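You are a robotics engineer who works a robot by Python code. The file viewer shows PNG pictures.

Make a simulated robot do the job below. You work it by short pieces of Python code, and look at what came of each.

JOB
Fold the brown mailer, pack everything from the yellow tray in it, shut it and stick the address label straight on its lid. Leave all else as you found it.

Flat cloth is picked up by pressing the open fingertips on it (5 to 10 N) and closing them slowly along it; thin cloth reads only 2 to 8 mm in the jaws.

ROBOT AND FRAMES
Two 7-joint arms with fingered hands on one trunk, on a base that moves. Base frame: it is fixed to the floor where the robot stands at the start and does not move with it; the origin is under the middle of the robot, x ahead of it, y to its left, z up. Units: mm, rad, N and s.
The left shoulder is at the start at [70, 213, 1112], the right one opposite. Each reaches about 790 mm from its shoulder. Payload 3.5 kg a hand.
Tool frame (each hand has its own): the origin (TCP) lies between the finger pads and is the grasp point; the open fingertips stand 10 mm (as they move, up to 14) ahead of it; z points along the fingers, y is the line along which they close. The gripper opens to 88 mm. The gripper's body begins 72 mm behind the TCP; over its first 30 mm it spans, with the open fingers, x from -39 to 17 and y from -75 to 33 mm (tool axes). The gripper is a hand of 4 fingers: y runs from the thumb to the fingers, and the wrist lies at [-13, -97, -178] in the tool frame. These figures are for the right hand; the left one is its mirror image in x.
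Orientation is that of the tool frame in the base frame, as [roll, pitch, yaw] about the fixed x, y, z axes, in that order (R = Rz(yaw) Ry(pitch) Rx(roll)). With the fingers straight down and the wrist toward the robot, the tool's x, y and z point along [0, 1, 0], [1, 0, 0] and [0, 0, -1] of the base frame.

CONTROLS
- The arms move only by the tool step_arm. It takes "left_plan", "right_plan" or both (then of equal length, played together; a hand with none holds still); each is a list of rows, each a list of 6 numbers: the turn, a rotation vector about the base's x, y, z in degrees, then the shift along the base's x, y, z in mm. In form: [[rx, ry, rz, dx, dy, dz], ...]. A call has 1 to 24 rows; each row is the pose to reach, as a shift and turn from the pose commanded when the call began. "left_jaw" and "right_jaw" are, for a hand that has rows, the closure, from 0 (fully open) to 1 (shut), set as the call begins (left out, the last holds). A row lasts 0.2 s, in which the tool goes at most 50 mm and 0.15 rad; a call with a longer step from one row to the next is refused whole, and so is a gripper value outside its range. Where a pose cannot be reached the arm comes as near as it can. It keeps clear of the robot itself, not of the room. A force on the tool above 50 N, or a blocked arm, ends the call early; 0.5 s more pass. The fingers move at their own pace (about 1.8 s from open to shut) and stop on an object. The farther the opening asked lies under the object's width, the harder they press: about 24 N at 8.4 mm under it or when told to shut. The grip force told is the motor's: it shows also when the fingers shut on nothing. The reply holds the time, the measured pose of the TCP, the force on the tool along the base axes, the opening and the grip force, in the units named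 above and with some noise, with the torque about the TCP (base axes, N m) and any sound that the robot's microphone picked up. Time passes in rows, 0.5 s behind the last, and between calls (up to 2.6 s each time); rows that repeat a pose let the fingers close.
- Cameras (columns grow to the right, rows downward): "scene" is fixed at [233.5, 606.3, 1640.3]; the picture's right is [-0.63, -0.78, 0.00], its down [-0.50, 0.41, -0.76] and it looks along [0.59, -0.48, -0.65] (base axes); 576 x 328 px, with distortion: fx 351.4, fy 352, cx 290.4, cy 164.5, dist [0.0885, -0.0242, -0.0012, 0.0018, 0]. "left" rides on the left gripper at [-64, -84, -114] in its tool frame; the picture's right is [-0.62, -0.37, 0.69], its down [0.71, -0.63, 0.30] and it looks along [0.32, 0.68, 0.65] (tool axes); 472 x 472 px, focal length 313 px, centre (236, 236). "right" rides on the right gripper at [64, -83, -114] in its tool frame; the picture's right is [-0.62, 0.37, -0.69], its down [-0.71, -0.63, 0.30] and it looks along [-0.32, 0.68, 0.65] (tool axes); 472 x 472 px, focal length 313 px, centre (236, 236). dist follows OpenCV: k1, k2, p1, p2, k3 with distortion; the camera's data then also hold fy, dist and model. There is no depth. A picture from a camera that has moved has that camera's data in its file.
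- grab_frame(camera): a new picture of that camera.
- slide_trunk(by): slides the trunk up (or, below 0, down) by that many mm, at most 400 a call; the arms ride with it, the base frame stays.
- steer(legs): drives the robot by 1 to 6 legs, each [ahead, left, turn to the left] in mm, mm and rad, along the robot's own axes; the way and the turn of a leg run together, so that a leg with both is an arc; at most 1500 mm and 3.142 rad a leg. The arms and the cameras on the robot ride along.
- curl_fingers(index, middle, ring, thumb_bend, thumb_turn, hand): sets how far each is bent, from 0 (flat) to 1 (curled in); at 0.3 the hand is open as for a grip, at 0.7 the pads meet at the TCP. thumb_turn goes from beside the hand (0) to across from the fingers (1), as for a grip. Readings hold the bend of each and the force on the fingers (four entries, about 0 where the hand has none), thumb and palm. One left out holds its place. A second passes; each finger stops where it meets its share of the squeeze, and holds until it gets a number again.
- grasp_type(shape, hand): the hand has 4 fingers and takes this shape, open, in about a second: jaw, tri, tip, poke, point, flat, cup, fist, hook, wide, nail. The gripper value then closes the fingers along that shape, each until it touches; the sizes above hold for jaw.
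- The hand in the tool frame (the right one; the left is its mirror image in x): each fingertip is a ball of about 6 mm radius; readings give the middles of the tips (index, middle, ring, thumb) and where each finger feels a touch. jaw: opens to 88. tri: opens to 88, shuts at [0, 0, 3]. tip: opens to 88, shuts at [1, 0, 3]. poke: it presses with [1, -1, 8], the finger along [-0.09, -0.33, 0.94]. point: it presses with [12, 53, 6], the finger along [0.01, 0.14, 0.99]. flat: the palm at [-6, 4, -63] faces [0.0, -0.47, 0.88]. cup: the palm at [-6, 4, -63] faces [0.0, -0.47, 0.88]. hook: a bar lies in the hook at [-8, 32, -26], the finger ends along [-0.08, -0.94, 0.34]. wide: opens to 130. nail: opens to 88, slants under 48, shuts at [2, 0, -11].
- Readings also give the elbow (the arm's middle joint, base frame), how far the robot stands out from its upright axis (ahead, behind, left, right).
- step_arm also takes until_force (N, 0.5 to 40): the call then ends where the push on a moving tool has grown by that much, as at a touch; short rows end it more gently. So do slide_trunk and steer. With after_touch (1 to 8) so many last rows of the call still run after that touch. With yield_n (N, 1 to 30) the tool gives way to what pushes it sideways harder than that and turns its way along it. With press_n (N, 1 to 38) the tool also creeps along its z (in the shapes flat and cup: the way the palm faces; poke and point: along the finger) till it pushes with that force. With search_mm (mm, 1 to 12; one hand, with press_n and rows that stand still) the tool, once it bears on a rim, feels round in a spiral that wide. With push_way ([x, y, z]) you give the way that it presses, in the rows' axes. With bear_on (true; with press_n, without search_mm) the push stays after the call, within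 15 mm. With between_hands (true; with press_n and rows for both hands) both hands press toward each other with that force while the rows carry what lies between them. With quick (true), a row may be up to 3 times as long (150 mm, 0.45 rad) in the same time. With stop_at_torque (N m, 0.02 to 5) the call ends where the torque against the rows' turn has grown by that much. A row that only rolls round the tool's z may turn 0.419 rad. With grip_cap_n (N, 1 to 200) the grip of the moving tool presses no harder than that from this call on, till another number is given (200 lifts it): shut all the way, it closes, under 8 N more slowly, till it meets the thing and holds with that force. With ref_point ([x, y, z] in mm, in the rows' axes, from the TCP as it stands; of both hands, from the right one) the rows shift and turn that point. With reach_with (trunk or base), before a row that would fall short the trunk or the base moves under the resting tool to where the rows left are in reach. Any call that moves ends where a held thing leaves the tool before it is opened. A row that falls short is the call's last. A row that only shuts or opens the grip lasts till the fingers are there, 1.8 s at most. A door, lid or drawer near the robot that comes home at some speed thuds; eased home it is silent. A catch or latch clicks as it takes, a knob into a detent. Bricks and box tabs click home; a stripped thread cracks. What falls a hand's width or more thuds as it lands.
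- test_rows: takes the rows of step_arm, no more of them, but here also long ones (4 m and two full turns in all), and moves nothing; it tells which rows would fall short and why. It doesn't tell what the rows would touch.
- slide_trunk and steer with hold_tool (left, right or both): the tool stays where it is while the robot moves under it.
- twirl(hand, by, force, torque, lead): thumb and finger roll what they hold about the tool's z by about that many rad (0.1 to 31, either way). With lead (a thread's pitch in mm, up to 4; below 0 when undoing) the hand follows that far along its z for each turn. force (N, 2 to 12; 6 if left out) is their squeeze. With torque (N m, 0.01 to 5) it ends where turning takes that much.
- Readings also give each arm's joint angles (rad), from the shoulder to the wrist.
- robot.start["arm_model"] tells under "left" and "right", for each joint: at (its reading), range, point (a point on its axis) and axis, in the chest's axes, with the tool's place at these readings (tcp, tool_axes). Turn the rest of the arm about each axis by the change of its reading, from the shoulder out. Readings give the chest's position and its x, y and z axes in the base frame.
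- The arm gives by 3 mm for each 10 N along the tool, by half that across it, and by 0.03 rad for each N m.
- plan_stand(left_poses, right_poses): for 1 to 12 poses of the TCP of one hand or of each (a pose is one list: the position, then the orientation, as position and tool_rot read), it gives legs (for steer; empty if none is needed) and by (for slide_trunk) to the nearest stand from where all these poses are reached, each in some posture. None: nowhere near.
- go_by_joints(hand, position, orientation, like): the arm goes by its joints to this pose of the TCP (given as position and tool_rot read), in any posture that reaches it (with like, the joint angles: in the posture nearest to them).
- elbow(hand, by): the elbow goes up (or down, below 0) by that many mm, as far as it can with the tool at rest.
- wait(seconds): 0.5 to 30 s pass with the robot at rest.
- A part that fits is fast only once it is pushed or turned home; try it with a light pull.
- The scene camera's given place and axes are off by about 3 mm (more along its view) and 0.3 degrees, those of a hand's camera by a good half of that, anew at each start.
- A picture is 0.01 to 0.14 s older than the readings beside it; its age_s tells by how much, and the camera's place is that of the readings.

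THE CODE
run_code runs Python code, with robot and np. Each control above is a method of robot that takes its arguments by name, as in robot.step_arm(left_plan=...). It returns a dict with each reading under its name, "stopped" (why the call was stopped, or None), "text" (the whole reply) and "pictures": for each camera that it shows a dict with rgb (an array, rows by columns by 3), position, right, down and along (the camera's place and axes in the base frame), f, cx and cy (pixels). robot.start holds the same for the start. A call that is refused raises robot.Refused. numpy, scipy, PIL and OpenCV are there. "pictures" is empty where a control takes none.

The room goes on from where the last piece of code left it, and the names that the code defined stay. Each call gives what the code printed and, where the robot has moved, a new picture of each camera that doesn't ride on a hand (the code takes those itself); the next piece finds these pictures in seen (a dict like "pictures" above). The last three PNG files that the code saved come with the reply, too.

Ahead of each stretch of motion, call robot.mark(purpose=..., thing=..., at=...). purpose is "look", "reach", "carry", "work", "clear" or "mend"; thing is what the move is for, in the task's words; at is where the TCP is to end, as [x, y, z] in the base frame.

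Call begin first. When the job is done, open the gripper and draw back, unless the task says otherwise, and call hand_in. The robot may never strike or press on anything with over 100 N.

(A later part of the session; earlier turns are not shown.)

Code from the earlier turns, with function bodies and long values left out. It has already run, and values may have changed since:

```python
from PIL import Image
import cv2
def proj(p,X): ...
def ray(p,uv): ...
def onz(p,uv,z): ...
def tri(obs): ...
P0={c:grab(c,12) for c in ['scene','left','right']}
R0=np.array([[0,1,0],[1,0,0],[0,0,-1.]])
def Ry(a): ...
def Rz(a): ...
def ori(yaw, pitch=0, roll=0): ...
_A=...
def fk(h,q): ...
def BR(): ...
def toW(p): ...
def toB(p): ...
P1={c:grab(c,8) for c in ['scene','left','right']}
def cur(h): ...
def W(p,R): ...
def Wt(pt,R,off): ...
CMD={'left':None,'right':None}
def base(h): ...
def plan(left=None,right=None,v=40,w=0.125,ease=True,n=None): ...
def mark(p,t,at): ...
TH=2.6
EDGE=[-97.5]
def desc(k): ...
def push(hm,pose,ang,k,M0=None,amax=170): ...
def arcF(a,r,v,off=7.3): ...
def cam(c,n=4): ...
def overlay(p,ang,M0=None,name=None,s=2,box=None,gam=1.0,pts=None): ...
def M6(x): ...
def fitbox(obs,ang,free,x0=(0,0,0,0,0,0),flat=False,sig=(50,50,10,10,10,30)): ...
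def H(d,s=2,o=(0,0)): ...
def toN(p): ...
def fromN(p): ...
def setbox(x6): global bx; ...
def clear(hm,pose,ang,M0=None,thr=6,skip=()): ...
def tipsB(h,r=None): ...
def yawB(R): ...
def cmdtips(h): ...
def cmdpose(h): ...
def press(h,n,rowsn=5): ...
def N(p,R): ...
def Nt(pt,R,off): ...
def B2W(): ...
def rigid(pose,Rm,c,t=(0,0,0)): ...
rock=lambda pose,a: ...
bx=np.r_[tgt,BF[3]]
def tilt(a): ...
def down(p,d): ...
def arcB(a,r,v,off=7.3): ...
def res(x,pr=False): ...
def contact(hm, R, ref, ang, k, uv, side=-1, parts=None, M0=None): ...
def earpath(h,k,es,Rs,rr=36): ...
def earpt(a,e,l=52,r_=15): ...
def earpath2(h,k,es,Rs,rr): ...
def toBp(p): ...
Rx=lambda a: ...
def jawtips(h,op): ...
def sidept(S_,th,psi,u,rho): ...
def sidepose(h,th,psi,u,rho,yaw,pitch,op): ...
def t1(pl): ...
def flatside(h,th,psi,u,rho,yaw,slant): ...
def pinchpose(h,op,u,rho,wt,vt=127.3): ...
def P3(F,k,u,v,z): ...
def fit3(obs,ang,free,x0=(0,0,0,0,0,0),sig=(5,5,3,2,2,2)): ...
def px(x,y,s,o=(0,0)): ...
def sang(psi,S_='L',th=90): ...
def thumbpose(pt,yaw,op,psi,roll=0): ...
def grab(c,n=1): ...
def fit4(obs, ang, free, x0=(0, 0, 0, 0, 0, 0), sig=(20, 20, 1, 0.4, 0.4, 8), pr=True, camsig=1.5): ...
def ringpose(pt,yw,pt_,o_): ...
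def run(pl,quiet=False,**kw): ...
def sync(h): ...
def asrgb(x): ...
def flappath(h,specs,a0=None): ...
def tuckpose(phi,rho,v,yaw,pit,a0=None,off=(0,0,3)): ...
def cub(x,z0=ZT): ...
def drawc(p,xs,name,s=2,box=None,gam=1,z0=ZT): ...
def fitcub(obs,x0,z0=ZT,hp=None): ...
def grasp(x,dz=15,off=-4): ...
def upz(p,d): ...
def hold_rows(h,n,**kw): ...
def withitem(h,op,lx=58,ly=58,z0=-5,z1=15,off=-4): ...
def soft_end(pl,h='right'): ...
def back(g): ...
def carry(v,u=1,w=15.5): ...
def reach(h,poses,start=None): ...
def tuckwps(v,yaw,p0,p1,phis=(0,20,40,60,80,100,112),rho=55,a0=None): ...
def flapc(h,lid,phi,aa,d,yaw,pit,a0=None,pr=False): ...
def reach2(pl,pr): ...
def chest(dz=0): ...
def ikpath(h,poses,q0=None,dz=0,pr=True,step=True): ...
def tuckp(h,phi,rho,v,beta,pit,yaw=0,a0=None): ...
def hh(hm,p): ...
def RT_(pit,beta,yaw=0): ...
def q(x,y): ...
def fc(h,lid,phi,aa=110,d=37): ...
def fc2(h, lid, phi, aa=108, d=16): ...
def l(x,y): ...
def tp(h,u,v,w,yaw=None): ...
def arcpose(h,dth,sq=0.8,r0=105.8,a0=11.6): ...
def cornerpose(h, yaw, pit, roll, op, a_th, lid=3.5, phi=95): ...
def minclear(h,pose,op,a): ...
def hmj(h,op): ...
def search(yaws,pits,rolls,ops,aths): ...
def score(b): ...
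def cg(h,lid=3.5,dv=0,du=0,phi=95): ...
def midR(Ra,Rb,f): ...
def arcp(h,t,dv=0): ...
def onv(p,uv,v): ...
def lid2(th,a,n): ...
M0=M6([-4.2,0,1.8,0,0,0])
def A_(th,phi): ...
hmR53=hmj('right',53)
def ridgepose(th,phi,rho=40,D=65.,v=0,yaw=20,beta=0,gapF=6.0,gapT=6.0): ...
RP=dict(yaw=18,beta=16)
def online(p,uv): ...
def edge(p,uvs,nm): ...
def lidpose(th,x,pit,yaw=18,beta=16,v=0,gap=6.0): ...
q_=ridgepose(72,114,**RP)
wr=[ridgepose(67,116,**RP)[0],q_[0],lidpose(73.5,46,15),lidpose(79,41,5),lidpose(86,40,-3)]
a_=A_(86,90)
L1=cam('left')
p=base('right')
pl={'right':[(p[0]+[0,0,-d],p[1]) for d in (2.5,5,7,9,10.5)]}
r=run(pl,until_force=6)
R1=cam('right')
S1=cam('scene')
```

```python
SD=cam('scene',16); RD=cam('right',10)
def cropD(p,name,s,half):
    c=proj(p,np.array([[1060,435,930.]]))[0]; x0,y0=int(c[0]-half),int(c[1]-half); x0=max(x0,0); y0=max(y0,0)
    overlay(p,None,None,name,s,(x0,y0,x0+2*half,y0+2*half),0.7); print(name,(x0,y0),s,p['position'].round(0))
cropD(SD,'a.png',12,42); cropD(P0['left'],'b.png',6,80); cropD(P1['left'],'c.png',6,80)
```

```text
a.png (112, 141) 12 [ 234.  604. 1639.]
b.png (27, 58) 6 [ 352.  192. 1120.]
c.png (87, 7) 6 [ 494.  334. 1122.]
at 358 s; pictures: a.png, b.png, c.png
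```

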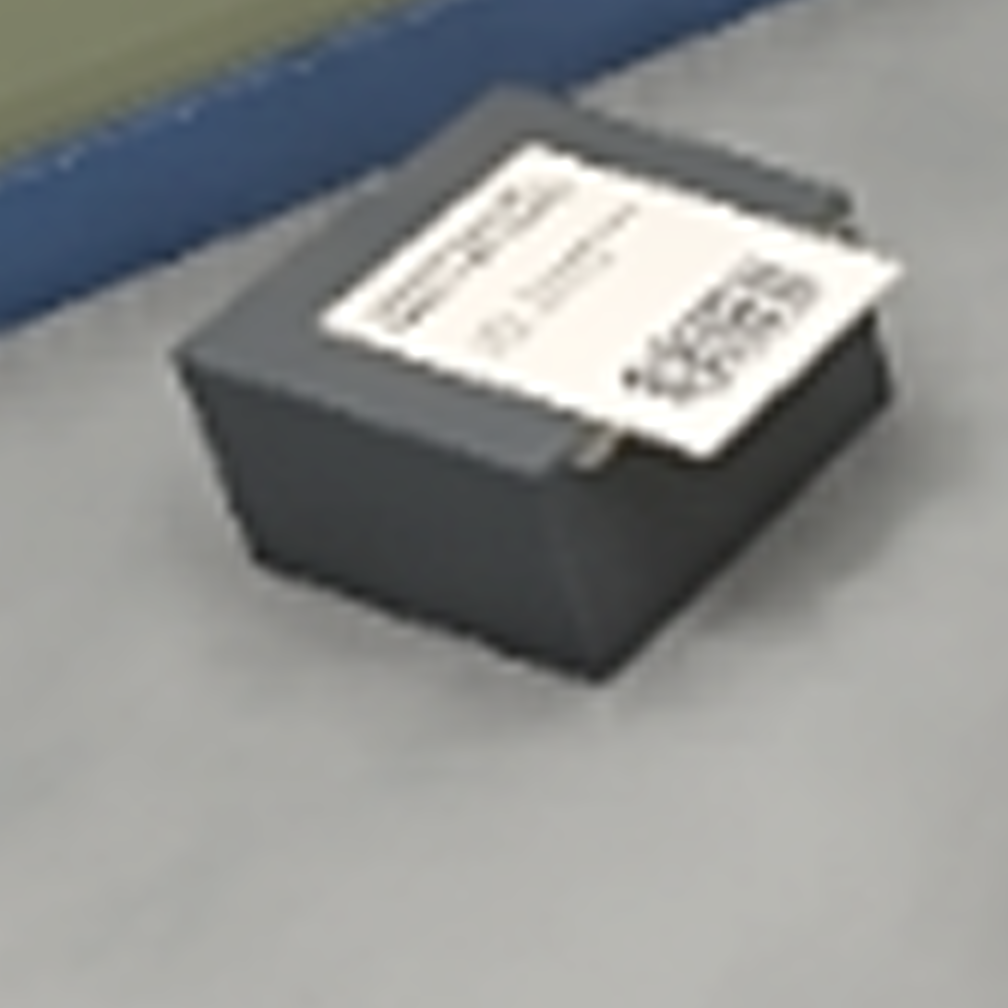

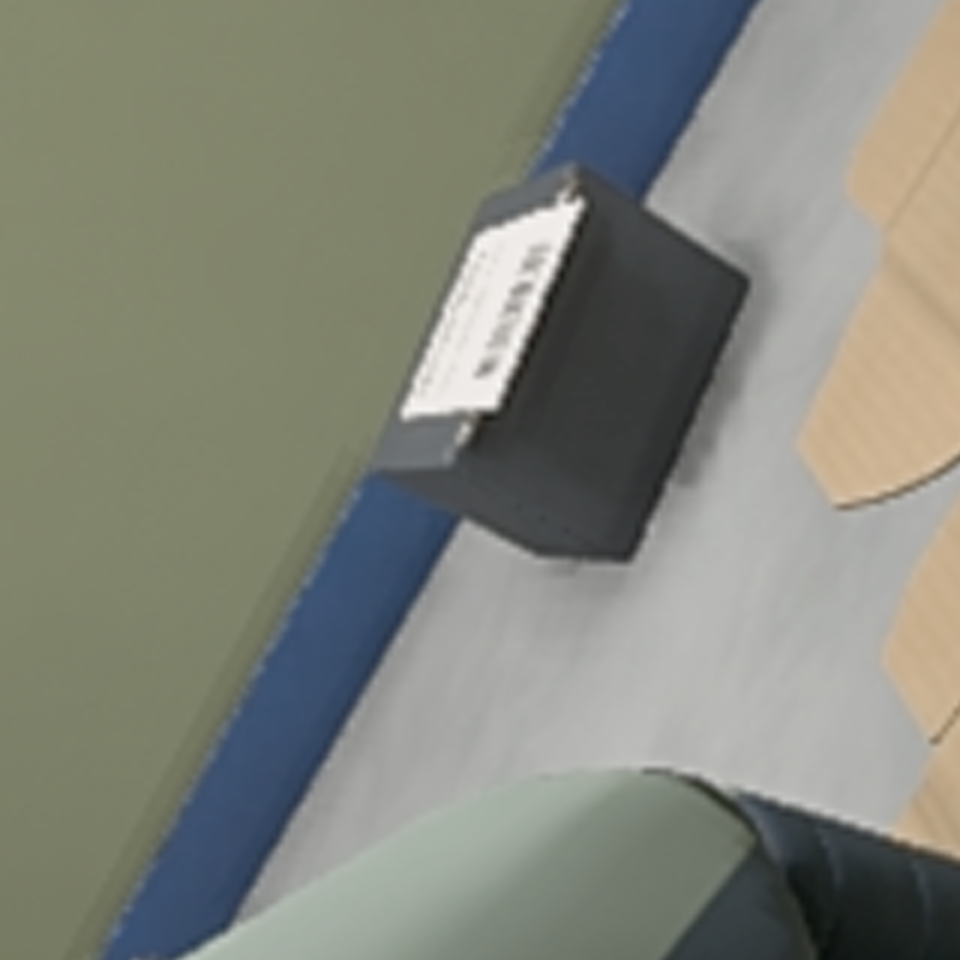

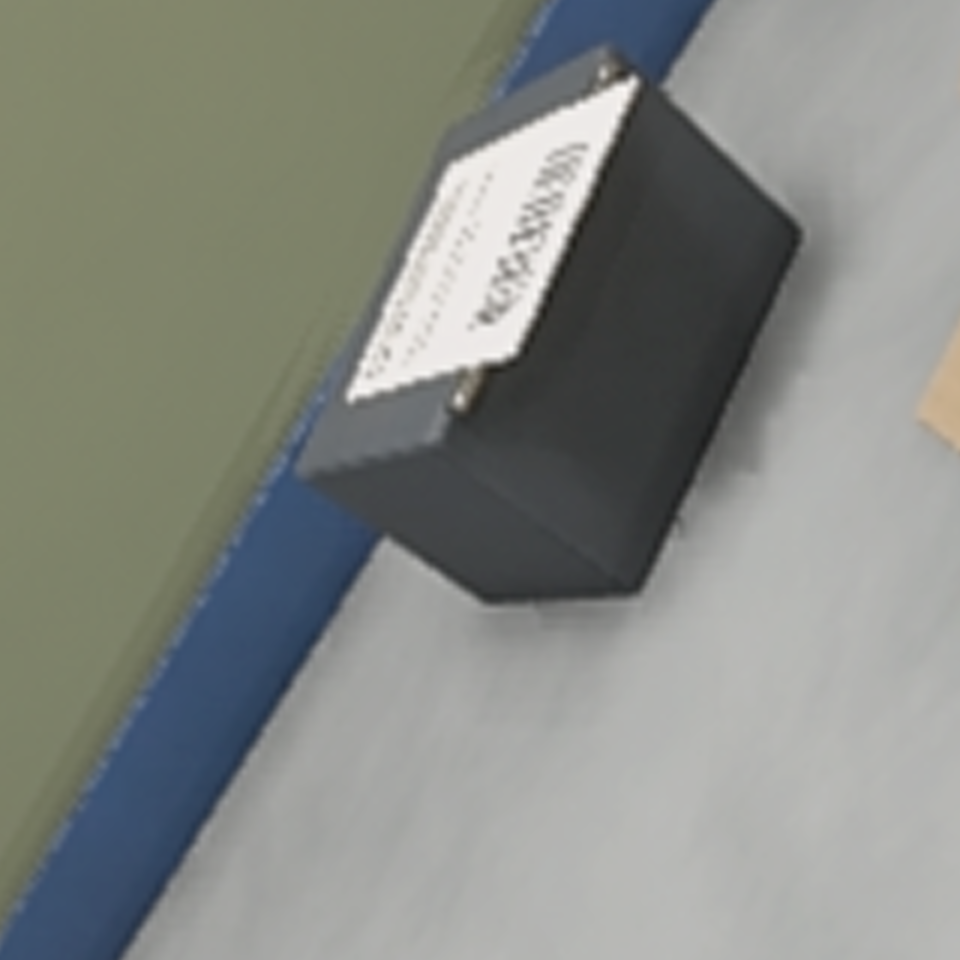

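```python
A=lambda x,y:(SD,px(x,y,12,(112,141))); B=lambda x,y:(P0['left'],px(x,y,6,(27,58))); C=lambda x,y:(P1['left'],px(x,y,6,(87,7))); Dd=lambda x,y:(RD,l(x,y))
pts={'lab near-left':[A(706,460),B(497,409),C(519,357),Dd(549,32)],'lab near-right':[A(907,267),B(586,199),C(640,76),Dd(642,94)],'lab far-left':[A(318,324),B(400,417),C(346,402)],'lab far-right':[A(534,142),B(478,232),C(450,165)],
 'disp top near-left':[A(541,478),B(452,463),C(440,440)],'disp top near-right':[A(850,195),B(574,160),C(610,44)],'disp top far-left':[A(170,352),B(372,470),C(294,474)],'disp bot near-left':[A(600,688),B(631,562),C(637,595),Dd(479,89)],'disp bot near-right':[A(895,400),B(751,282),C(804,235),Dd(599,170)],'bar left':[A(585,462),B(462,441),C(458,406),Dd(539,8)]}
TP={}
for k,o in pts.items():
    X,e=tri(o); TP[k]=X; print(k,X.round(1),np.round(e,1))
nl,nr,fl,fr=[TP['lab '+k] for k in ('near-left','near-right','far-left','far-right')]
print('width',np.linalg.norm(nl-nr),np.linalg.norm(fl-fr),'len',np.linalg.norm(fl-nl),np.linalg.norm(fr-nr))
ax=(fl+fr-nl-nr)/2; print('yaw',np.degrees(np.arctan2(ax[1],ax[0])),np.degrees(np.arctan2(-(nl-nr)[0],(nl-nr)[1])))
u_=ax/np.linalg.norm(ax); print('bar',(TP['bar left']-nl)@u_,'front',(TP['disp top near-left']-nl)@u_,(TP['disp bot near-left']-nl)@u_,(TP['disp bot near-right']-nl)@u_)
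```

```text
lab near-left [1027.6  397.3  950.6] [0.6 2.2 0.6 1.1]
lab near-right [1061.8  328.2  952.2] [0.4 2.9 0.8 2.1]
lab far-left [1128.3  450.2  952.9] [1.6 2.  1.3]
lab far-right [1164.2  381.1  953.4] [1.7 2.  1.4]
disp top near-left [1047.7  429.4  948.8] [0.7 1.7 1.4]
disp top near-right [1098.1  326.2  951.5] [0.5 1.4 1.5]
disp top far-left [1144.3  480.8  949.6] [1.6 2.8 2.2]
disp bot near-left [1048.4  431.5  879.3] [0.6 2.8 0.5 2.6]
disp bot near-right [1100.   327.6  879.3] [1.4 2.6 0.1 2.1]
bar left [1045.4  419.1  950.7] [0.3 2.3 1.  1.5]
width 77.06028447906712 77.95547094709646 len 113.84048572777677 115.22515729573647
yaw 27.51029401857427 26.379588182190545
bar 25.844705606304252 front 32.67544998031223 33.15321625646157 31.0249224324742
at 358 s; pictures: none, as the robot has not moved
```

```python
LE=np.array([1044.7,362.8,952.0]); LY=27.0
def labpose(dyaw,pit,beta=0,into=12,side=0,back=0,up=0):
    R=Rz(LY)@Ry(-pit)@Rx(-beta)@R0 if dyaw==0 else Rz(LY+dyaw)@Ry(-pit)@Rx(-beta)@R0
    P=LE+Rz(LY)@np.array([into-back,side,up]); return P-R@np.array([0,0,3.]),R
for dz in (0,-80):
  for dy,pit in [(0,60),(-15,60),(-25,60),(-35,60),(-20,50)]:
    g=labpose(dy,pit); pre=labpose(dy,pit,back=60,up=5)
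    mid=(np.array([900,300,1020.]),midR(cur('left')[1],g[1],0.6))
    put=W((-44,-22,100),ori(dy,pit+5))
    o=ikpath('left',[cur('left'),mid,pre,g,pre,put],None,dz=dz,pr=False)
    print(dz,dy,pit,'err',np.round([x[1] for x in o]),'m',np.round([x[2] for x in o],2),o[3][0].round(2),o[-1][0].round(2))
```

```text
0 0 60 err [ 0.  0.  0.  2.  0. 63.] m [0.53 0.83 0.63 0.16 0.54 0.  ] [ 1.36 -0.08  0.97  0.2   0.    0.78 -0.96] [ 2.12  0.13  0.63  2.44  0.11  2.01 -0.53]
0 -15 60 err [ 0.  0.  0.  0.  0. 10.] m [0.53 0.91 0.78 0.54 0.78 0.  ] [ 1.38  0.21  1.1   0.58 -0.38  0.64 -1.28] [ 0.96  0.63  1.17  2.43 -1.47  0.46 -3.  ]
0 -25 60 err [0. 0. 0. 0. 0. 0.] m [0.53 0.99 0.87 0.53 0.87 0.09] [ 1.36  0.27  1.14  0.56 -0.46  0.4  -1.31] [ 0.99  0.82  1.25  2.42 -1.12  0.39 -2.7 ]
0 -35 60 err [0. 0. 0. 0. 0. 0.] m [0.53 1.09 0.88 0.31 0.87 0.16] [ 1.29  0.23  1.27  0.34 -0.51  0.03 -1.34] [ 1.31  0.9   0.97  2.36 -1.02  0.26 -2.36]
0 -20 50 err [0. 0. 0. 0. 0. 0.] m [0.53 1.   0.86 0.69 0.86 0.  ] [ 1.5   0.29  1.1   0.73 -0.14  0.52 -1.18] [ 0.95  0.75  1.37  2.51 -1.15  0.72 -2.86]
-80 0 60 err [ 0.  0.  0.  0.  0. 12.] m [0.52 0.85 0.68 0.51 0.68 0.  ] [ 1.59  0.11  1.08  0.63  0.08  0.94 -1.05] [ 2.16  0.19  0.81  2.51 -0.05  1.99 -0.81]
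-80 -15 60 err [ 0.  0.  0.  0.  0. 24.] m [0.52 0.9  0.85 0.71 0.85 0.  ] [ 1.6   0.31  1.1   0.84 -0.22  0.72 -1.24] [ 2.57 -0.29  0.36  2.51 -0.04  1.8  -0.01]
-80 -25 60 err [ 0.  0.  0.  0.  0. 15.] m [0.52 0.93 0.94 0.79 0.93 0.  ] [ 1.57  0.38  1.13  0.83 -0.33  0.49 -1.31] [ 1.13  0.86  1.44  2.51 -0.92  0.64 -2.55]
-80 -35 60 err [0. 0. 0. 0. 0. 0.] m [0.52 0.97 1.   0.7  1.   0.02] [ 1.52  0.41  1.19  0.74 -0.38  0.2  -1.33] [ 1.63  0.95  0.95  2.49 -0.91  0.47 -2.19]
-80 -20 50 err [ 0.  0.  0.  0.  0. 28.] m [0.52 0.86 0.89 0.75 0.89 0.  ] [ 1.7   0.34  1.09  0.86  0.03  0.53 -1.11] [ 1.3   0.82  1.47  2.51 -0.72  1.01 -2.34]
at 358 s; pictures: none, as the robot has not moved
```

```python
qs=np.array([1.31,0.9,0.97,2.3,-1.02,0.26,-2.3])
for dz in (0,80):
  for beta in (25,32,40,50):
    s=''
    for pit in (55,65,72,80):
        h=20+103*np.sin(np.radians(90-pit))*0+ (103*np.sin(np.radians(90-pit))-20 if pit<79 else 0)
        put=Wt((58-104*np.cos(np.radians(90-pit)),-22,76+h),RT_(pit,beta),(0,0,3))
        o=ikpath('left',[put,put],qs,dz=dz,pr=False)[-1]; s+=' | p%d e%.0f m%.2f j%d'%(pit,o[1],o[2],1+np.argmin(np.minimum(o[0]-_A['left'][5][:,0],_A['left'][5][:,1]-o[0])))
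    print(dz,beta,s)
for dy in (-25,-32,-40):
  for pit in (55,60,63):
    g=labpose(dy,pit,into=11); o=ikpath('left',[g,g],[1.36,0.27,1.14,0.56,-0.46,0.4,-1.31],pr=False)[-1]
    X=g[0]+hmj('left',10)[0]@g[1].T; print(dy,pit,o[0].round(2),round(o[1]),'lowest',(X[:,2]-hmj('left',10)[1]).min().round(0)-880)
```

```text
0 25  | p55 e0 m0.01 j4 | p65 e0 m0.07 j4 | p72 e0 m0.15 j4 | p80 e0 m0.27 j4
0 32  | p55 e0 m0.05 j4 | p65 e0 m0.12 j4 | p72 e0 m0.19 j4 | p80 e0 m0.31 j4
0 40  | p55 e0 m0.12 j4 | p65 e0 m0.18 j4 | p72 e0 m0.26 j4 | p80 e0 m0.37 j4
0 50  | p55 e0 m0.22 j4 | p65 e0 m0.29 j4 | p72 e0 m0.36 j4 | p80 e0 m0.41 j5
80 25  | p55 e0 m0.18 j4 | p65 e0 m0.29 j4 | p72 e0 m0.33 j5 | p80 e0 m0.32 j5
80 32  | p55 e0 m0.22 j4 | p65 e0 m0.33 j4 | p72 e0 m0.35 j5 | p80 e0 m0.34 j5
80 40  | p55 e0 m0.29 j4 | p65 e0 m0.40 j4 | p72 e0 m0.38 j5 | p80 e0 m0.36 j5
80 50  | p55 e0 m0.39 j4 | p65 e0 m0.44 j5 | p72 e0 m0.41 j5 | p80 e0 m0.39 j5
-25 55 [ 1.42  0.32  1.16  0.68 -0.34  0.41 -1.31] 0 lowest 50.0
-25 60 [ 1.37  0.27  1.12  0.58 -0.47  0.41 -1.3 ] 0 lowest 36.0
-25 63 [ 1.33  0.23  1.1   0.47 -0.53  0.4  -1.28] 0 lowest 26.0
-32 55 [ 1.41  0.32  1.13  0.6  -0.39  0.23 -1.26] 0 lowest 50.0
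-32 60 [ 1.34  0.27  1.11  0.47 -0.51  0.21 -1.24] 0 lowest 36.0
-32 63 [ 1.28  0.18  1.1   0.26 -0.57  0.16 -1.18] 0 lowest 26.0
-40 55 [ 1.34  0.26  1.23  0.36 -0.42 -0.09 -1.29] 0 lowest 50.0
-40 60 [ 1.22  0.22  1.83  0.3  -0.33 -0.3  -1.81] 0 lowest 36.0
-40 63 [ 1.2   0.16  2.19  0.23 -0.2  -0.45 -2.15] 0 lowest 26.0
at 358 s; pictures: none, as the robot has not moved
```

```python
DY,PT_=-27,58
pre=labpose(DY,PT_,into=11,back=50,up=4); c=base('left')
wl=[(c[0]+BR()@np.array([25,8,22]),c[1]),(np.array([900,255,1010.]),midR(c[1],pre[1],0.45)),(np.array([965,320,975.]),midR(c[1],pre[1],0.9)),pre]
cR=cur('right'); CMD['right']=None; sync('right'); cR=base('right')
park=Wt((40,-95,132),ori(62,-4),(-9,33,3))
wr=[(cR[0]+[0,0,30],cR[1]),(toW((-35,-60,135)),midR(cR[1],park[1],0.5)),park]
pl=plan(wl,wr,v=38,w=0.125); print(t1(pl))
a_=A_(91,88); hmL34=hmj('left',34)
for p,q2 in zip(pl['left'],pl['right']):
    X=p[0]+hmL34[0]@p[1].T; print(p[0].round(0),'low',(X[:,2]-hmL34[1]).min().round(0)-880,clear(hmL34,p,a_,M0,thr=15),'|',toB(q2[0]).round(0),clear(hmR53,q2,a_,M0,thr=10))
```

```text
sync right meas-cmd [-0.5  1.1  2.6]
(18, "left hand would fall short: row 2, 3 (row 2: the arm would meet the robot's body; short by 31.0 mm and 0.035 rad; another posture of the arm reaches the last pose; with reach_with the robot looks for a place from which the rows are in reach)")
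[814. 184. 953.] low 58.0 ['back:index 13@(146,-18)', 'lid:index 15@(131,-18)'] | [-67.   9.  94.] ['lid:ring 1@(256,-1)']
[842. 194. 974.] low 80.0 [] | [-67.   9. 110.] []
[857. 205. 987.] low 91.0 [] | [-64.   3. 122.] []
[866. 214. 994.] low 98.0 [] | [-60.  -6. 126.] []
[ 873.  223. 1000.] low 102.0 [] | [-57. -16. 129.] []
[ 880.  231. 1004.] low 106.0 [] | [-52. -25. 131.] []
[ 886.  239. 1007.] low 108.0 [] | [-48. -34. 132.] []
[ 893.  248. 1009.] low 109.0 [] | [-44. -43. 133.] []
[ 902.  257. 1010.] low 109.0 [] | [-39. -52. 134.] []
[ 911.  267. 1008.] low 106.0 [] | [-34. -61. 135.] []
[ 919.  275. 1005.] low 102.0 [] | [-29. -69. 136.] []
[ 926.  283. 1000.] low 96.0 [] | [-23. -78. 136.] []
[933. 291. 995.] low 90.0 [] | [-16. -86. 136.] []
[942. 300. 988.] low 82.0 [] | [-10. -94. 137.] []
[953. 310. 981.] low 75.0 ['back:cam 9@(180,102)', 'lid:cam 7@(161,102)', 'beL:cam 13@(180,125)', 'outL:cam 12@(69,222)', 'topL:cam 9@(69,210)', 'inL:cam 9@(69,172)', 'dustL:cam 8@(161,79)'] | [  -2. -102.  137.] []
[967. 322. 974.] low 67.0 ['back:cam -5@(165,100)', 'lid:cam -5@(143,100)', 'beL:cam 2@(165,107)', 'outL:cam 3@(87,207)', 'topL:cam 1@(87,212)', 'inL:cam 1@(87,187)', 'dustL:cam -3@(143,94)'] | [   5. -109.  137.] []
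[994. 337. 963.] low 54.0 [] | [  13. -116.  137.] []
[1007.  345.  958.] low 46.0 [] | [  17. -120.  137.] []
at 358 s; pictures: scene
```

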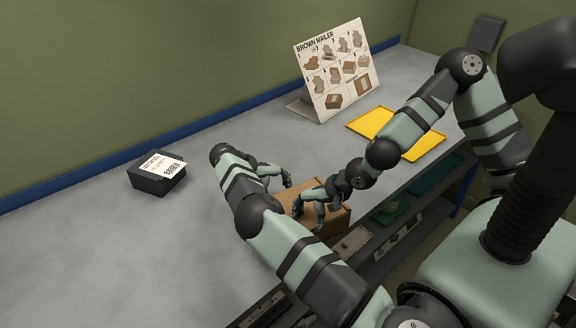

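```python
wl=[(c[0]+BR()@np.array([9,10,34]),midR(c[1],pre[1],0.05)),(np.array([850,275,1030.]),midR(c[1],pre[1],0.4)),(np.array([945,350,1010.]),midR(c[1],pre[1],0.8)),(pre[0]+[-12,4,12],midR(c[1],pre[1],0.97)),pre]
pl=plan(wl,wr,v=38,w=0.125); print(t1(pl))
def forearm(h,poses,q0=None):
    c_,A2=chest(); out=[]
    for q,e,m in ikpath(h,poses,q0,pr=False):
        pts=fk(h,q)[2]; el,wr_=c_+A2@pts[3],c_+A2@pts[6]; S_=toB(el+np.linspace(0,1,12)[:,None]*(wr_-el))
        d=np.linalg.norm(np.maximum(np.abs(S_-[-3,0,37])-[80,121,40],0),axis=1).min()-45
        N_=toN(toW(S_)); db=np.hypot(np.maximum(EDGE[0]-N_[:,0],0),np.maximum(N_[:,2]+TH,0)).min()-45
        out.append((int(d),int(db),round(float(m),2)))
    return out
for p in pl['left']:
    X=p[0]+hmL34[0]@p[1].T; print(p[0].round(0),'low',(X[:,2]-hmL34[1]).min().round(0)-880,clear(hmL34,p,a_,M0,thr=25)[:2])
print(forearm('left',[c]+pl['left']+[labpose(DY,PT_,into=11)]))
```

```text
(17, 'every row is in reach')
[804. 185. 959.] low 64.0 ['back:thumb 2@(154,31)', 'lid:thumb 4@(142,31)']
[814. 197. 984.] low 88.0 ['back:thumb 16@(168,40)', 'lid:thumb 16@(135,40)']
[ 822.  212. 1000.] low 104.0 []
[ 828.  228. 1013.] low 115.0 []
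[ 834.  244. 1022.] low 123.0 []
[ 841.  260. 1028.] low 128.0 []
[ 850.  275. 1030.] low 130.0 []
[ 862.  291. 1029.] low 128.0 []
[ 875.  307. 1028.] low 125.0 []
[ 890.  322. 1025.] low 121.0 []
[ 906.  335. 1021.] low 117.0 []
[ 923.  345. 1017.] low 112.0 []
[ 940.  350. 1012.] low 106.0 []
[ 958.  350. 1003.] low 97.0 []
[976. 350. 988.] low 81.0 ['back:cam 12@(179,128)', 'lid:cam 16@(138,128)']
[996. 349. 969.] low 60.0 ['back:cam 21@(154,115)', 'lid:cam 23@(110,115)']
[1007.  345.  958.] low 46.0 ['back:wrist 21@(163,177)', 'beL:wrist 20@(163,122)']
[(58, 126, 0.54), (75, 146, 0.57), (96, 170, 0.67), (108, 185, 0.77), (119, 194, 0.88), (127, 200, 0.97), (133, 201, 0.95), (135, 198, 0.95), (134, 191, 0.97), (132, 182, 1.0), (129, 171, 1.0), (123, 160, 1.0), (114, 147, 1.01), (101, 133, 1.04), (81, 116, 1.08), (58, 91, 1.06), (39, 63, 0.94), (30, 49, 0.87), (51, 45, 0.58)]
at 358 s; pictures: scene
```

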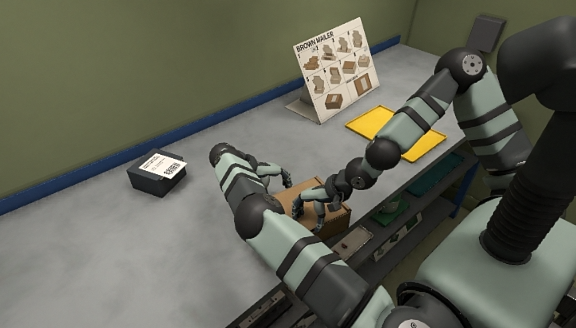

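```python
pre=labpose(DY,PT_,into=11,back=44,up=5)
wl=[(c[0]+BR()@np.array([12,10,34]),midR(c[1],pre[1],0.04)),(np.array([855,270,1030.]),midR(c[1],pre[1],0.4)),(np.array([960,345,1022.]),midR(c[1],pre[1],0.8)),(pre[0]+[-5,2,22],midR(c[1],pre[1],0.96)),pre]
pl=plan(wl,wr,v=38,w=0.125); tt=t1(pl); print(tt)
cl=[clear(hmL34,p,a_,M0,thr=25)[:1] for p in pl['left']]; print(cl)
assert 'every row' in tt[1]
mark('reach','address label',labpose(DY,PT_,into=11)[0])
r=run(pl,left_jaw=0.61)
LABC=np.array([nl,nr,fr,fl])
def drawl(p,C,name,s=2,box=None,gam=0.8):
    im=overlay(p,None,None,None,s,None,gam)
    for Q in (C if np.ndim(C)==3 else [C]):
        uv=(proj(p,np.array(Q))+.5)*s-.5; cv2.polylines(im,[(uv*16).astype(np.int32)],True,(255,0,255),1,cv2.LINE_AA,4)
    if box: im=im[box[1]*s:box[3]*s,box[0]*s:box[2]*s]
    Image.fromarray(im).save(name)
L1=cam('left',8); drawl(L1,LABC,'c.png')
R1=cam('right',8); overlay(R1,A_(90,88),M0,'a.png',2,None,0.8)
S1=cam('scene',8); overlay(S1,None,None,'b.png',4,(100,110,380,300),0.7)
```

```text
(17, 'every row is in reach')
[['back:thumb 4@(153,31)'], ['back:thumb 20@(169,40)'], [], [], [], [], [], [], [], [], [], [], [], [], [], [], ['back:wrist 25@(164,181)']]
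t 362.8 stopped None
  left pos [1013.5  346.9  957. ] box [274.95 193.01  74.  ] F [0.1, 0.1, 0.1] T [0.01, -0.05, -0.01] w 34.8 ff [0.0, 0.0, 0.0, 0.1, 0.0, 0.1] q [ 1.43  0.48  1.19  1.06 -0.48  0.56 -1.5 ]
  right pos [ 718.7   69.3 1020.8] box [  18.15 -120.08  137.8 ] F [0.0, -0.1, -0.2] T [-0.02, 0.03, 0.01] w 55.6 ff [0.0, 0.0, 0.0, 0.0, 0.1, 0.0] q [ 2.5   0.57  0.85  1.96  0.58 -0.35 -0.94]
  TEXT: left joints allow a turn about the tool's z of: [1.745, -1.92] | right joints allow a turn about the tool's z of: [1.92, -2.967]
  err left [ 0.86 -0.81 -1.59] [ 0.    0.38 -0.27]
  err right [ 1.46 -0.43  0.51] [-0.11 -0.27 -0.02]
at 363 s; pictures: scene, c.png, a.png, b.png
```

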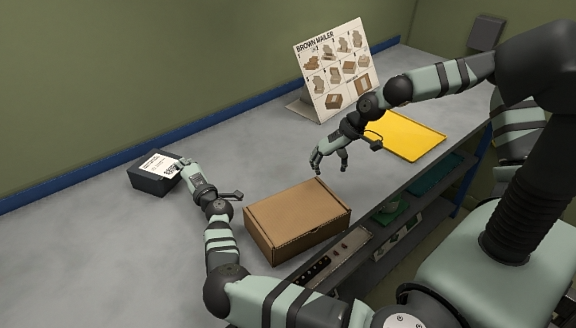

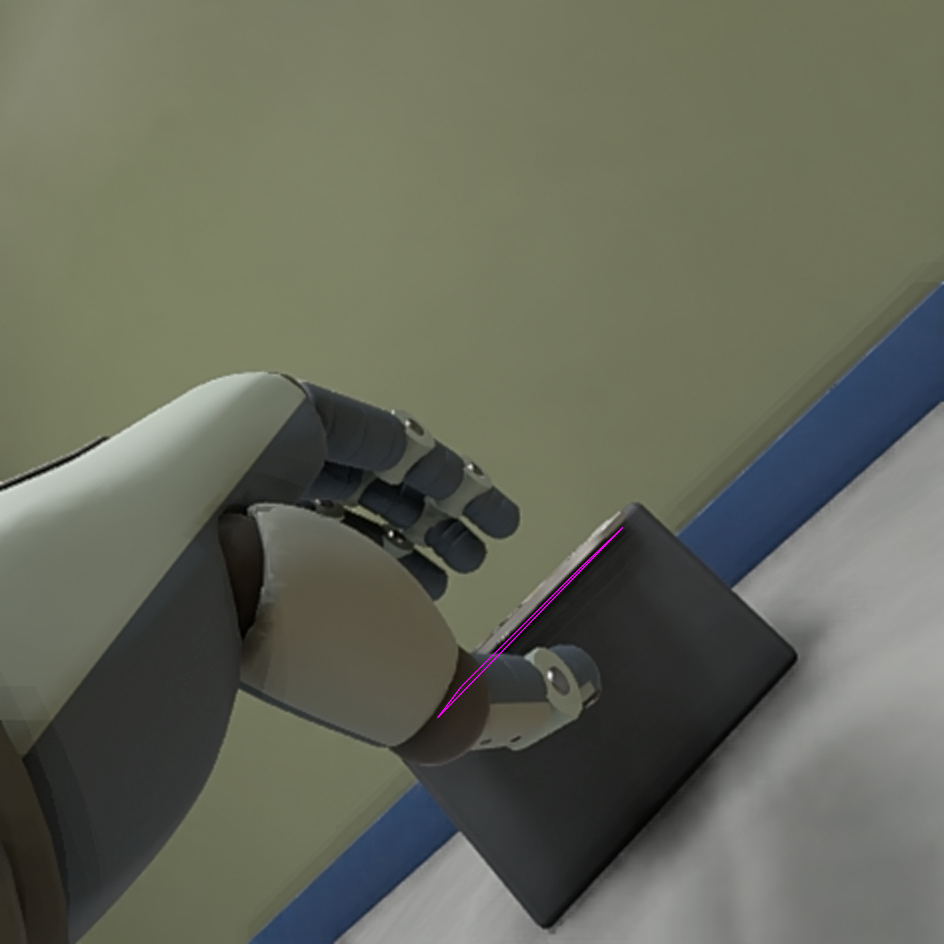

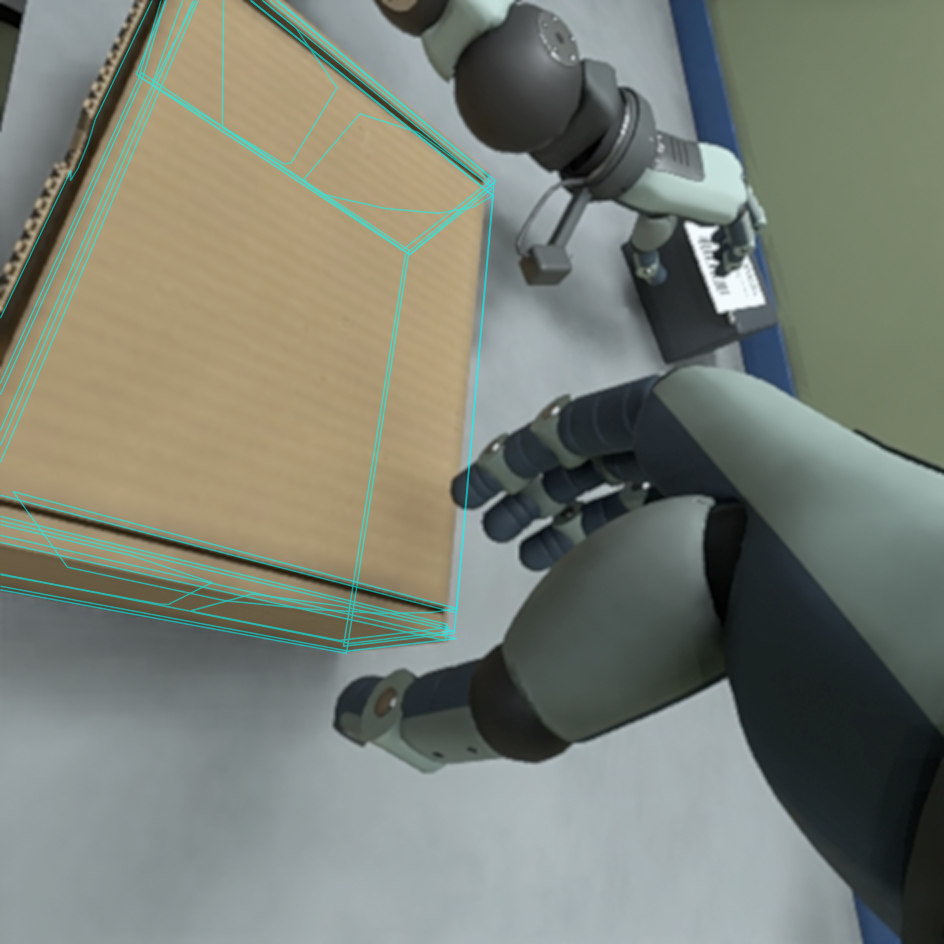

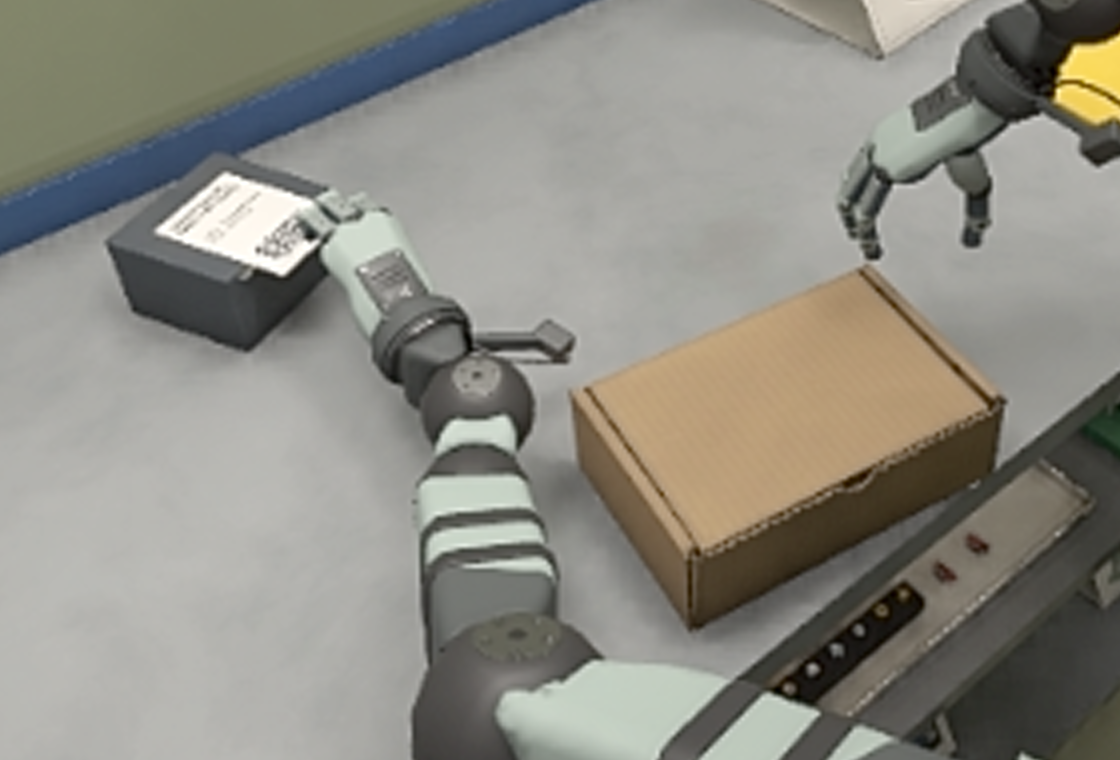

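```python
drawl(L1,LABC,'c.png',7,(215,235,345,350),0.6); drawl(R1,LABC,'a.png',10,(305,90,395,190),0.7); drawl(S1,LABC,'b.png',12,(120,140,204,205),0.7); print(L1['position'],tipsB('left'),r['left_fingertips'])
```

```text
[872.71 284.11 950.97] [[290.09 189.65  91.62]
 [288.07 204.52  91.36]
 [285.   217.94  94.02]
 [263.67 192.01  52.99]] [[-5.2, 22.7, 2.9], [9.8, 22.4, 2.9], [23.5, 23.9, 0.3], [0.4, -23.8, 1.7]]
at 363 s; pictures: c.png, a.png, b.png
```

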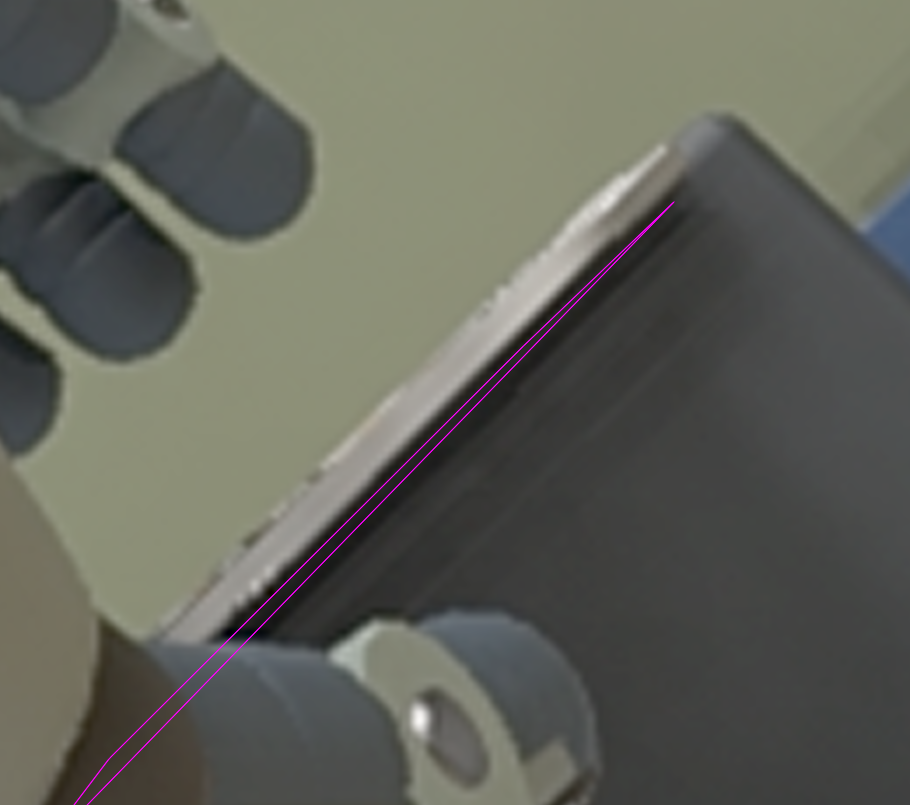

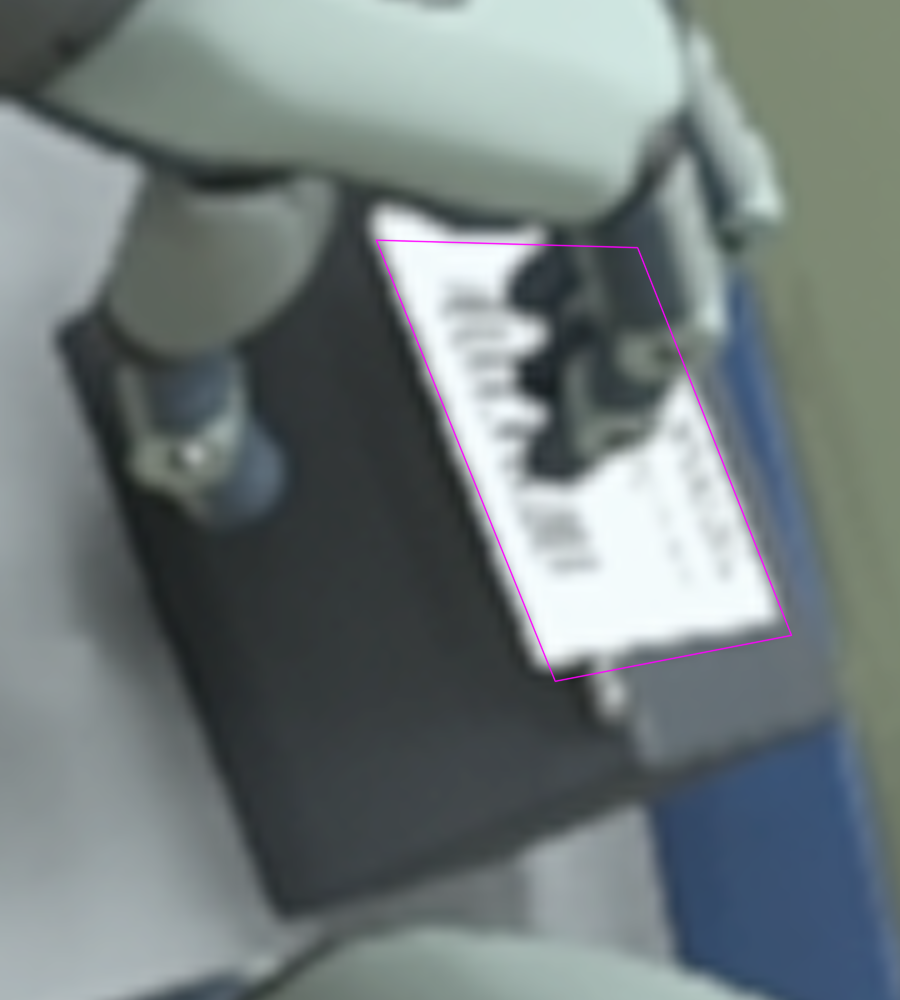

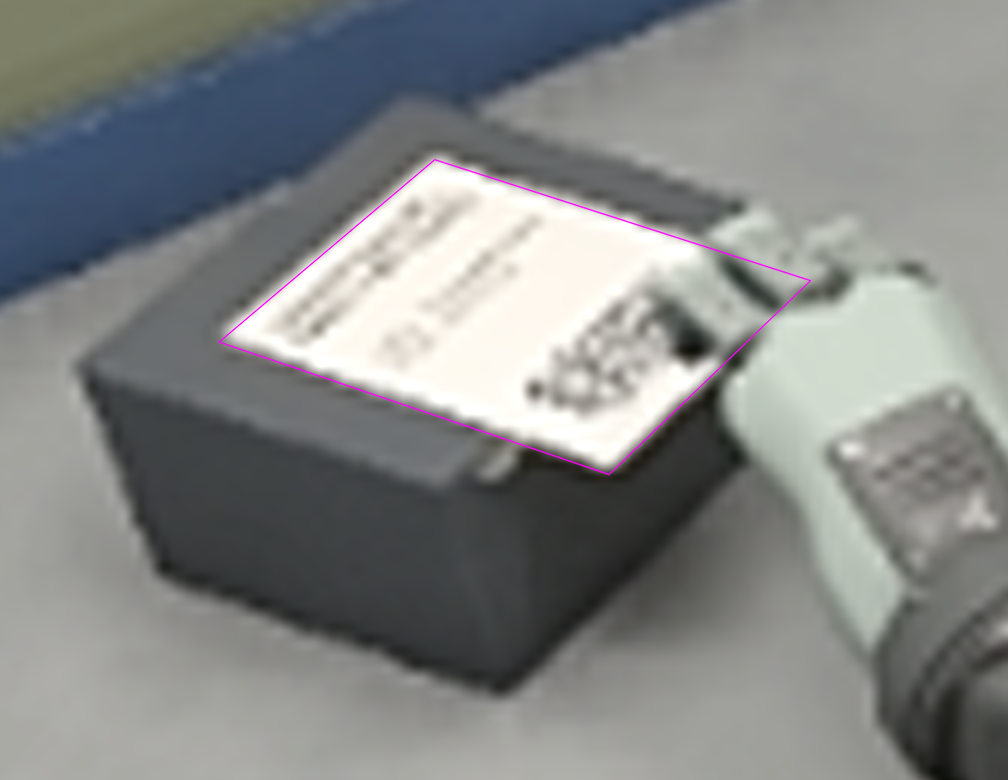

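```python
for nm,p,uv in [('nl R',R1,px(372,206,10,(305,90))),('nr R',R1,px(543,670,10,(305,90))),('nl S',S1,px(612,471,12,(120,140))),('nr S',SD,px(907,267,12,(112,141)))]:
    for z in (952,955): X=onz(p,uv,z); print(nm,z,X.round(1),((X-LE)@Rz(LY)).round(1))
for uv in [(667,145),(330,462),(165,628)]:
    d=ray(L1,px(*uv,7,(215,235))); c_=(L1['position']-LE)@Rz(LY); d=d@Rz(LY)
    print(uv,[(c_+d*(a-c_[0])/d[0]).round(1) for a in (0,26)])
d=ray(L1,px(735,118,7,(215,235)))@Rz(LY); print('disp corner',(c_+d*(32-c_[0])/d[0]).round(1), ((TP['disp top near-right']-LE)@Rz(LY)).round(1))
for uv in [(797,657),(546,929)]: X=onz(L1,l(*uv),880.4); print('bottom',((X-LE)@Rz(LY)).round(1))
```

```text
nl R 952 [1025.2  401.7  952. ] [ 0.2 43.5  0. ]
nl R 955 [1018.7  396.   955. ] [-8.1 41.4  3. ]
nr R 952 [1058.6  329.   952. ] [ -2.9 -36.4   0. ]
nr R 955 [1051.6  324.5  955. ] [-11.2 -37.3   3. ]
nl S 952 [1026.5  396.6  952. ] [-0.9 38.3  0. ]
nl S 955 [1023.1  397.5  955. ] [-3.5 40.7  3. ]
nr S 952 [1062.4  327.7  952. ] [ -0.1 -39.3   0. ]
nr S 955 [1058.8  328.9  955. ] [ -2.8 -36.6   3. ]
(667, 145) [array([  0. , -41.9,   4. ]), array([ 26. , -48.8,   4.7])]
(330, 462) [array([ 0. , -1.9,  4.7]), array([26. , -3.3,  5.5])]
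(165, 628) [array([ 0. , 17.5,  4.5]), array([26. , 18.8,  5.2])]
disp corner [ 32.  -57.3   2. ] [ 31.  -56.8  -0.5]
bottom [ 42.1 -59.1 -71.6]
bottom [ 41.6  62.1 -71.6]
at 363 s; pictures: none, as the robot has not moved
```

```python
g=labpose(DY,PT_,into=10.5,up=3.3,side=-2)
pl=soft_end(plan(left=[g],v=16),'left'); print(t1(pl))
r=run(pl)
print(((toW(tipsB('left'))-LE)@Rz(LY)).round(1))
L1=cam('left',4); overlay(L1,None,None,'c.png',4,(170,170,400,400),0.7)
R1=cam('right',6); overlay(R1,None,None,'a.png',10,(305,90,395,190),0.7)
```

```text
(5, 'every row is in reach')
t 364.8 stopped None
  left pos [1051.9  365.2  956.9] box [310.69 216.08  73.9 ] F [0.0, 0.1, 0.3] T [0.0, 0.0, 0.02] w 34.8 ff [0.0, 0.0, 0.1, 0.0, 0.1, 0.0] q [ 1.4   0.34  1.2   0.7  -0.41  0.37 -1.38]
  right pos [ 718.6   69.2 1020.8] box [  18.07 -120.19  137.8 ] F [0.3, 0.5, 0.1] T [0.01, 0.0, -0.03] w 55.6 ff [0.0, 0.1, 0.0, 0.1, 0.1, 0.1] q [ 2.5   0.57  0.85  1.96  0.58 -0.35 -0.94]
  TEXT: left joints allow a turn about the tool's z of: [0.698, -1.222]
  err left [-0.44 -0.65  0.01] [ 0.06  0.38 -0.16]
[[ 18.1 -12.4  22.5]
 [ 24.8   1.   22.3]
 [ 29.8  13.8  24.9]
 [ -2.4   4.4 -16.1]]
at 365 s; pictures: scene, c.png, a.png
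```

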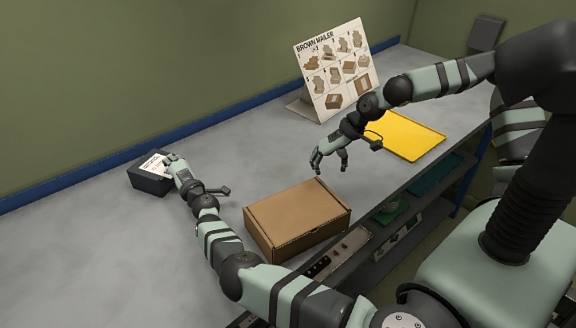

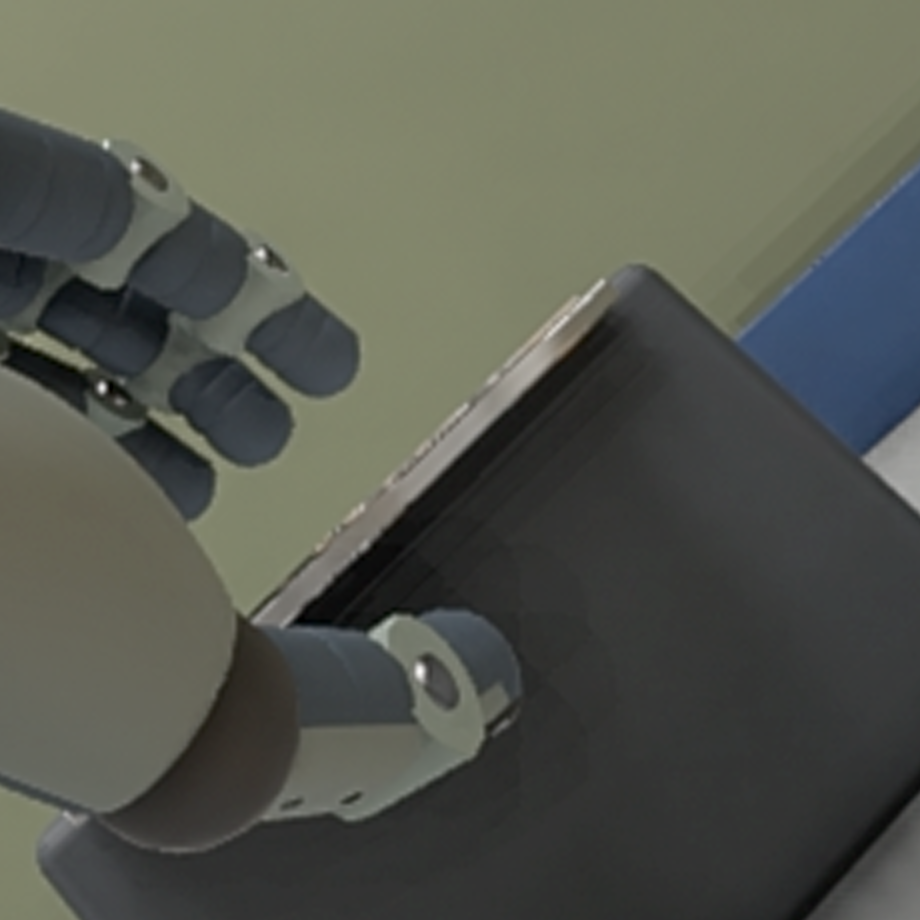

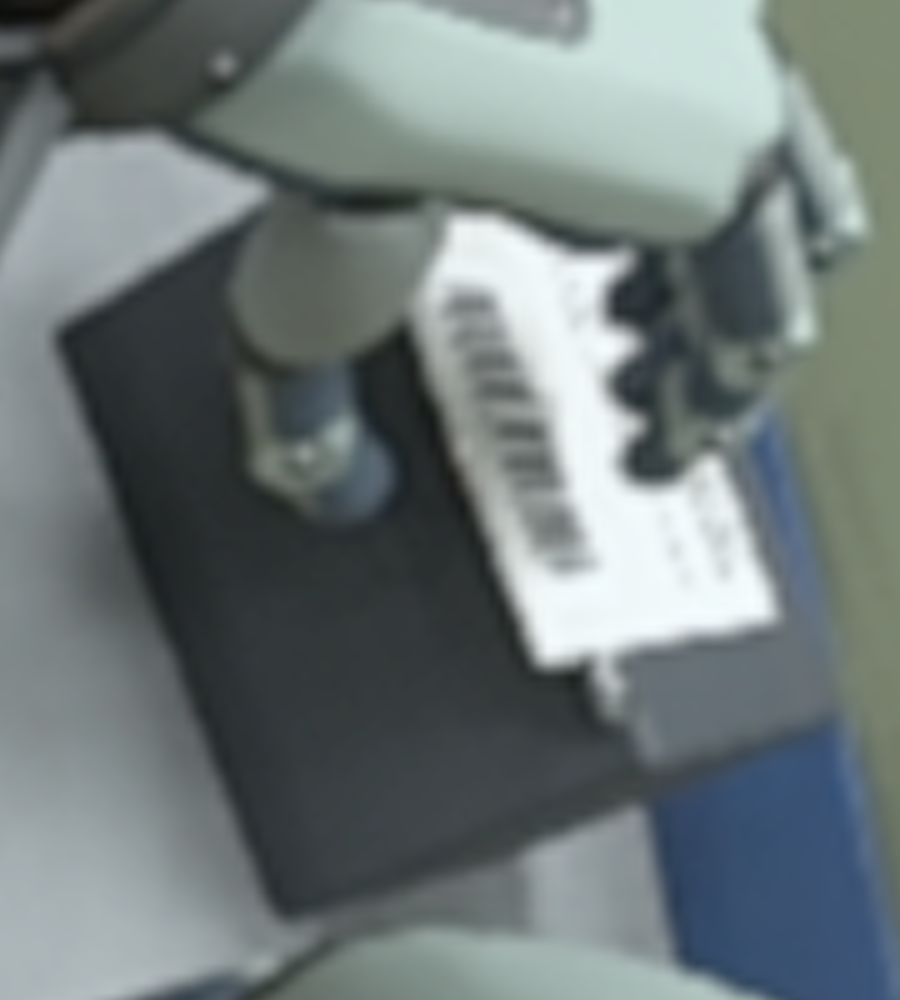

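```python
r=hold_rows('left',1,left_jaw=1.0,grip_cap_n=8)
print(r['left_fingertips'],r.get('left_touch'),r['left_grasp_force']); print(((toW(tipsB('left'))-LE)@Rz(LY)).round(1))
L1=cam('left',4); overlay(L1,None,None,'c.png',4,(170,170,400,400),0.7)
R1=cam('right',6); overlay(R1,None,None,'a.png',10,(305,90,395,190),0.7)
S1=cam('scene',6); drawl(S1,LABC,'b.png',12,(120,135,204,205),0.7)
```

```text
t 366.7 stopped None
  left pos [1051.   365.4  957. ] box [309.77 216.16  74.  ] F [1.4, 0.7, 3.8] T [0.01, -0.13, 0.05] w 0.2 ff [6.2, 1.9, 0.6, 0.0, 3.0, 0.1] q [ 1.4   0.34  1.2   0.7  -0.42  0.37 -1.38]
  TEXT: left joints allow a turn about the tool's z of: [0.698, -1.222]
[[-5.9, 4.1, 2.9], [8.6, 5.1, 3.1], [23.0, 3.0, -0.3], [-0.4, -8.8, 3.2]] [[-6.1, 1.0, 5.9], [10.9, 1.4, 8.2], [23.0, -1.1, 2.8], [-0.2, -9.1, -7.7]] 7.1
[[ 8.2 -7.9  6.9]
 [15.5  4.7  7.7]
 [18.5 19.3  7.7]
 [ 4.9 -0.  -4.2]]
at 367 s; pictures: scene, c.png, a.png, b.png
```

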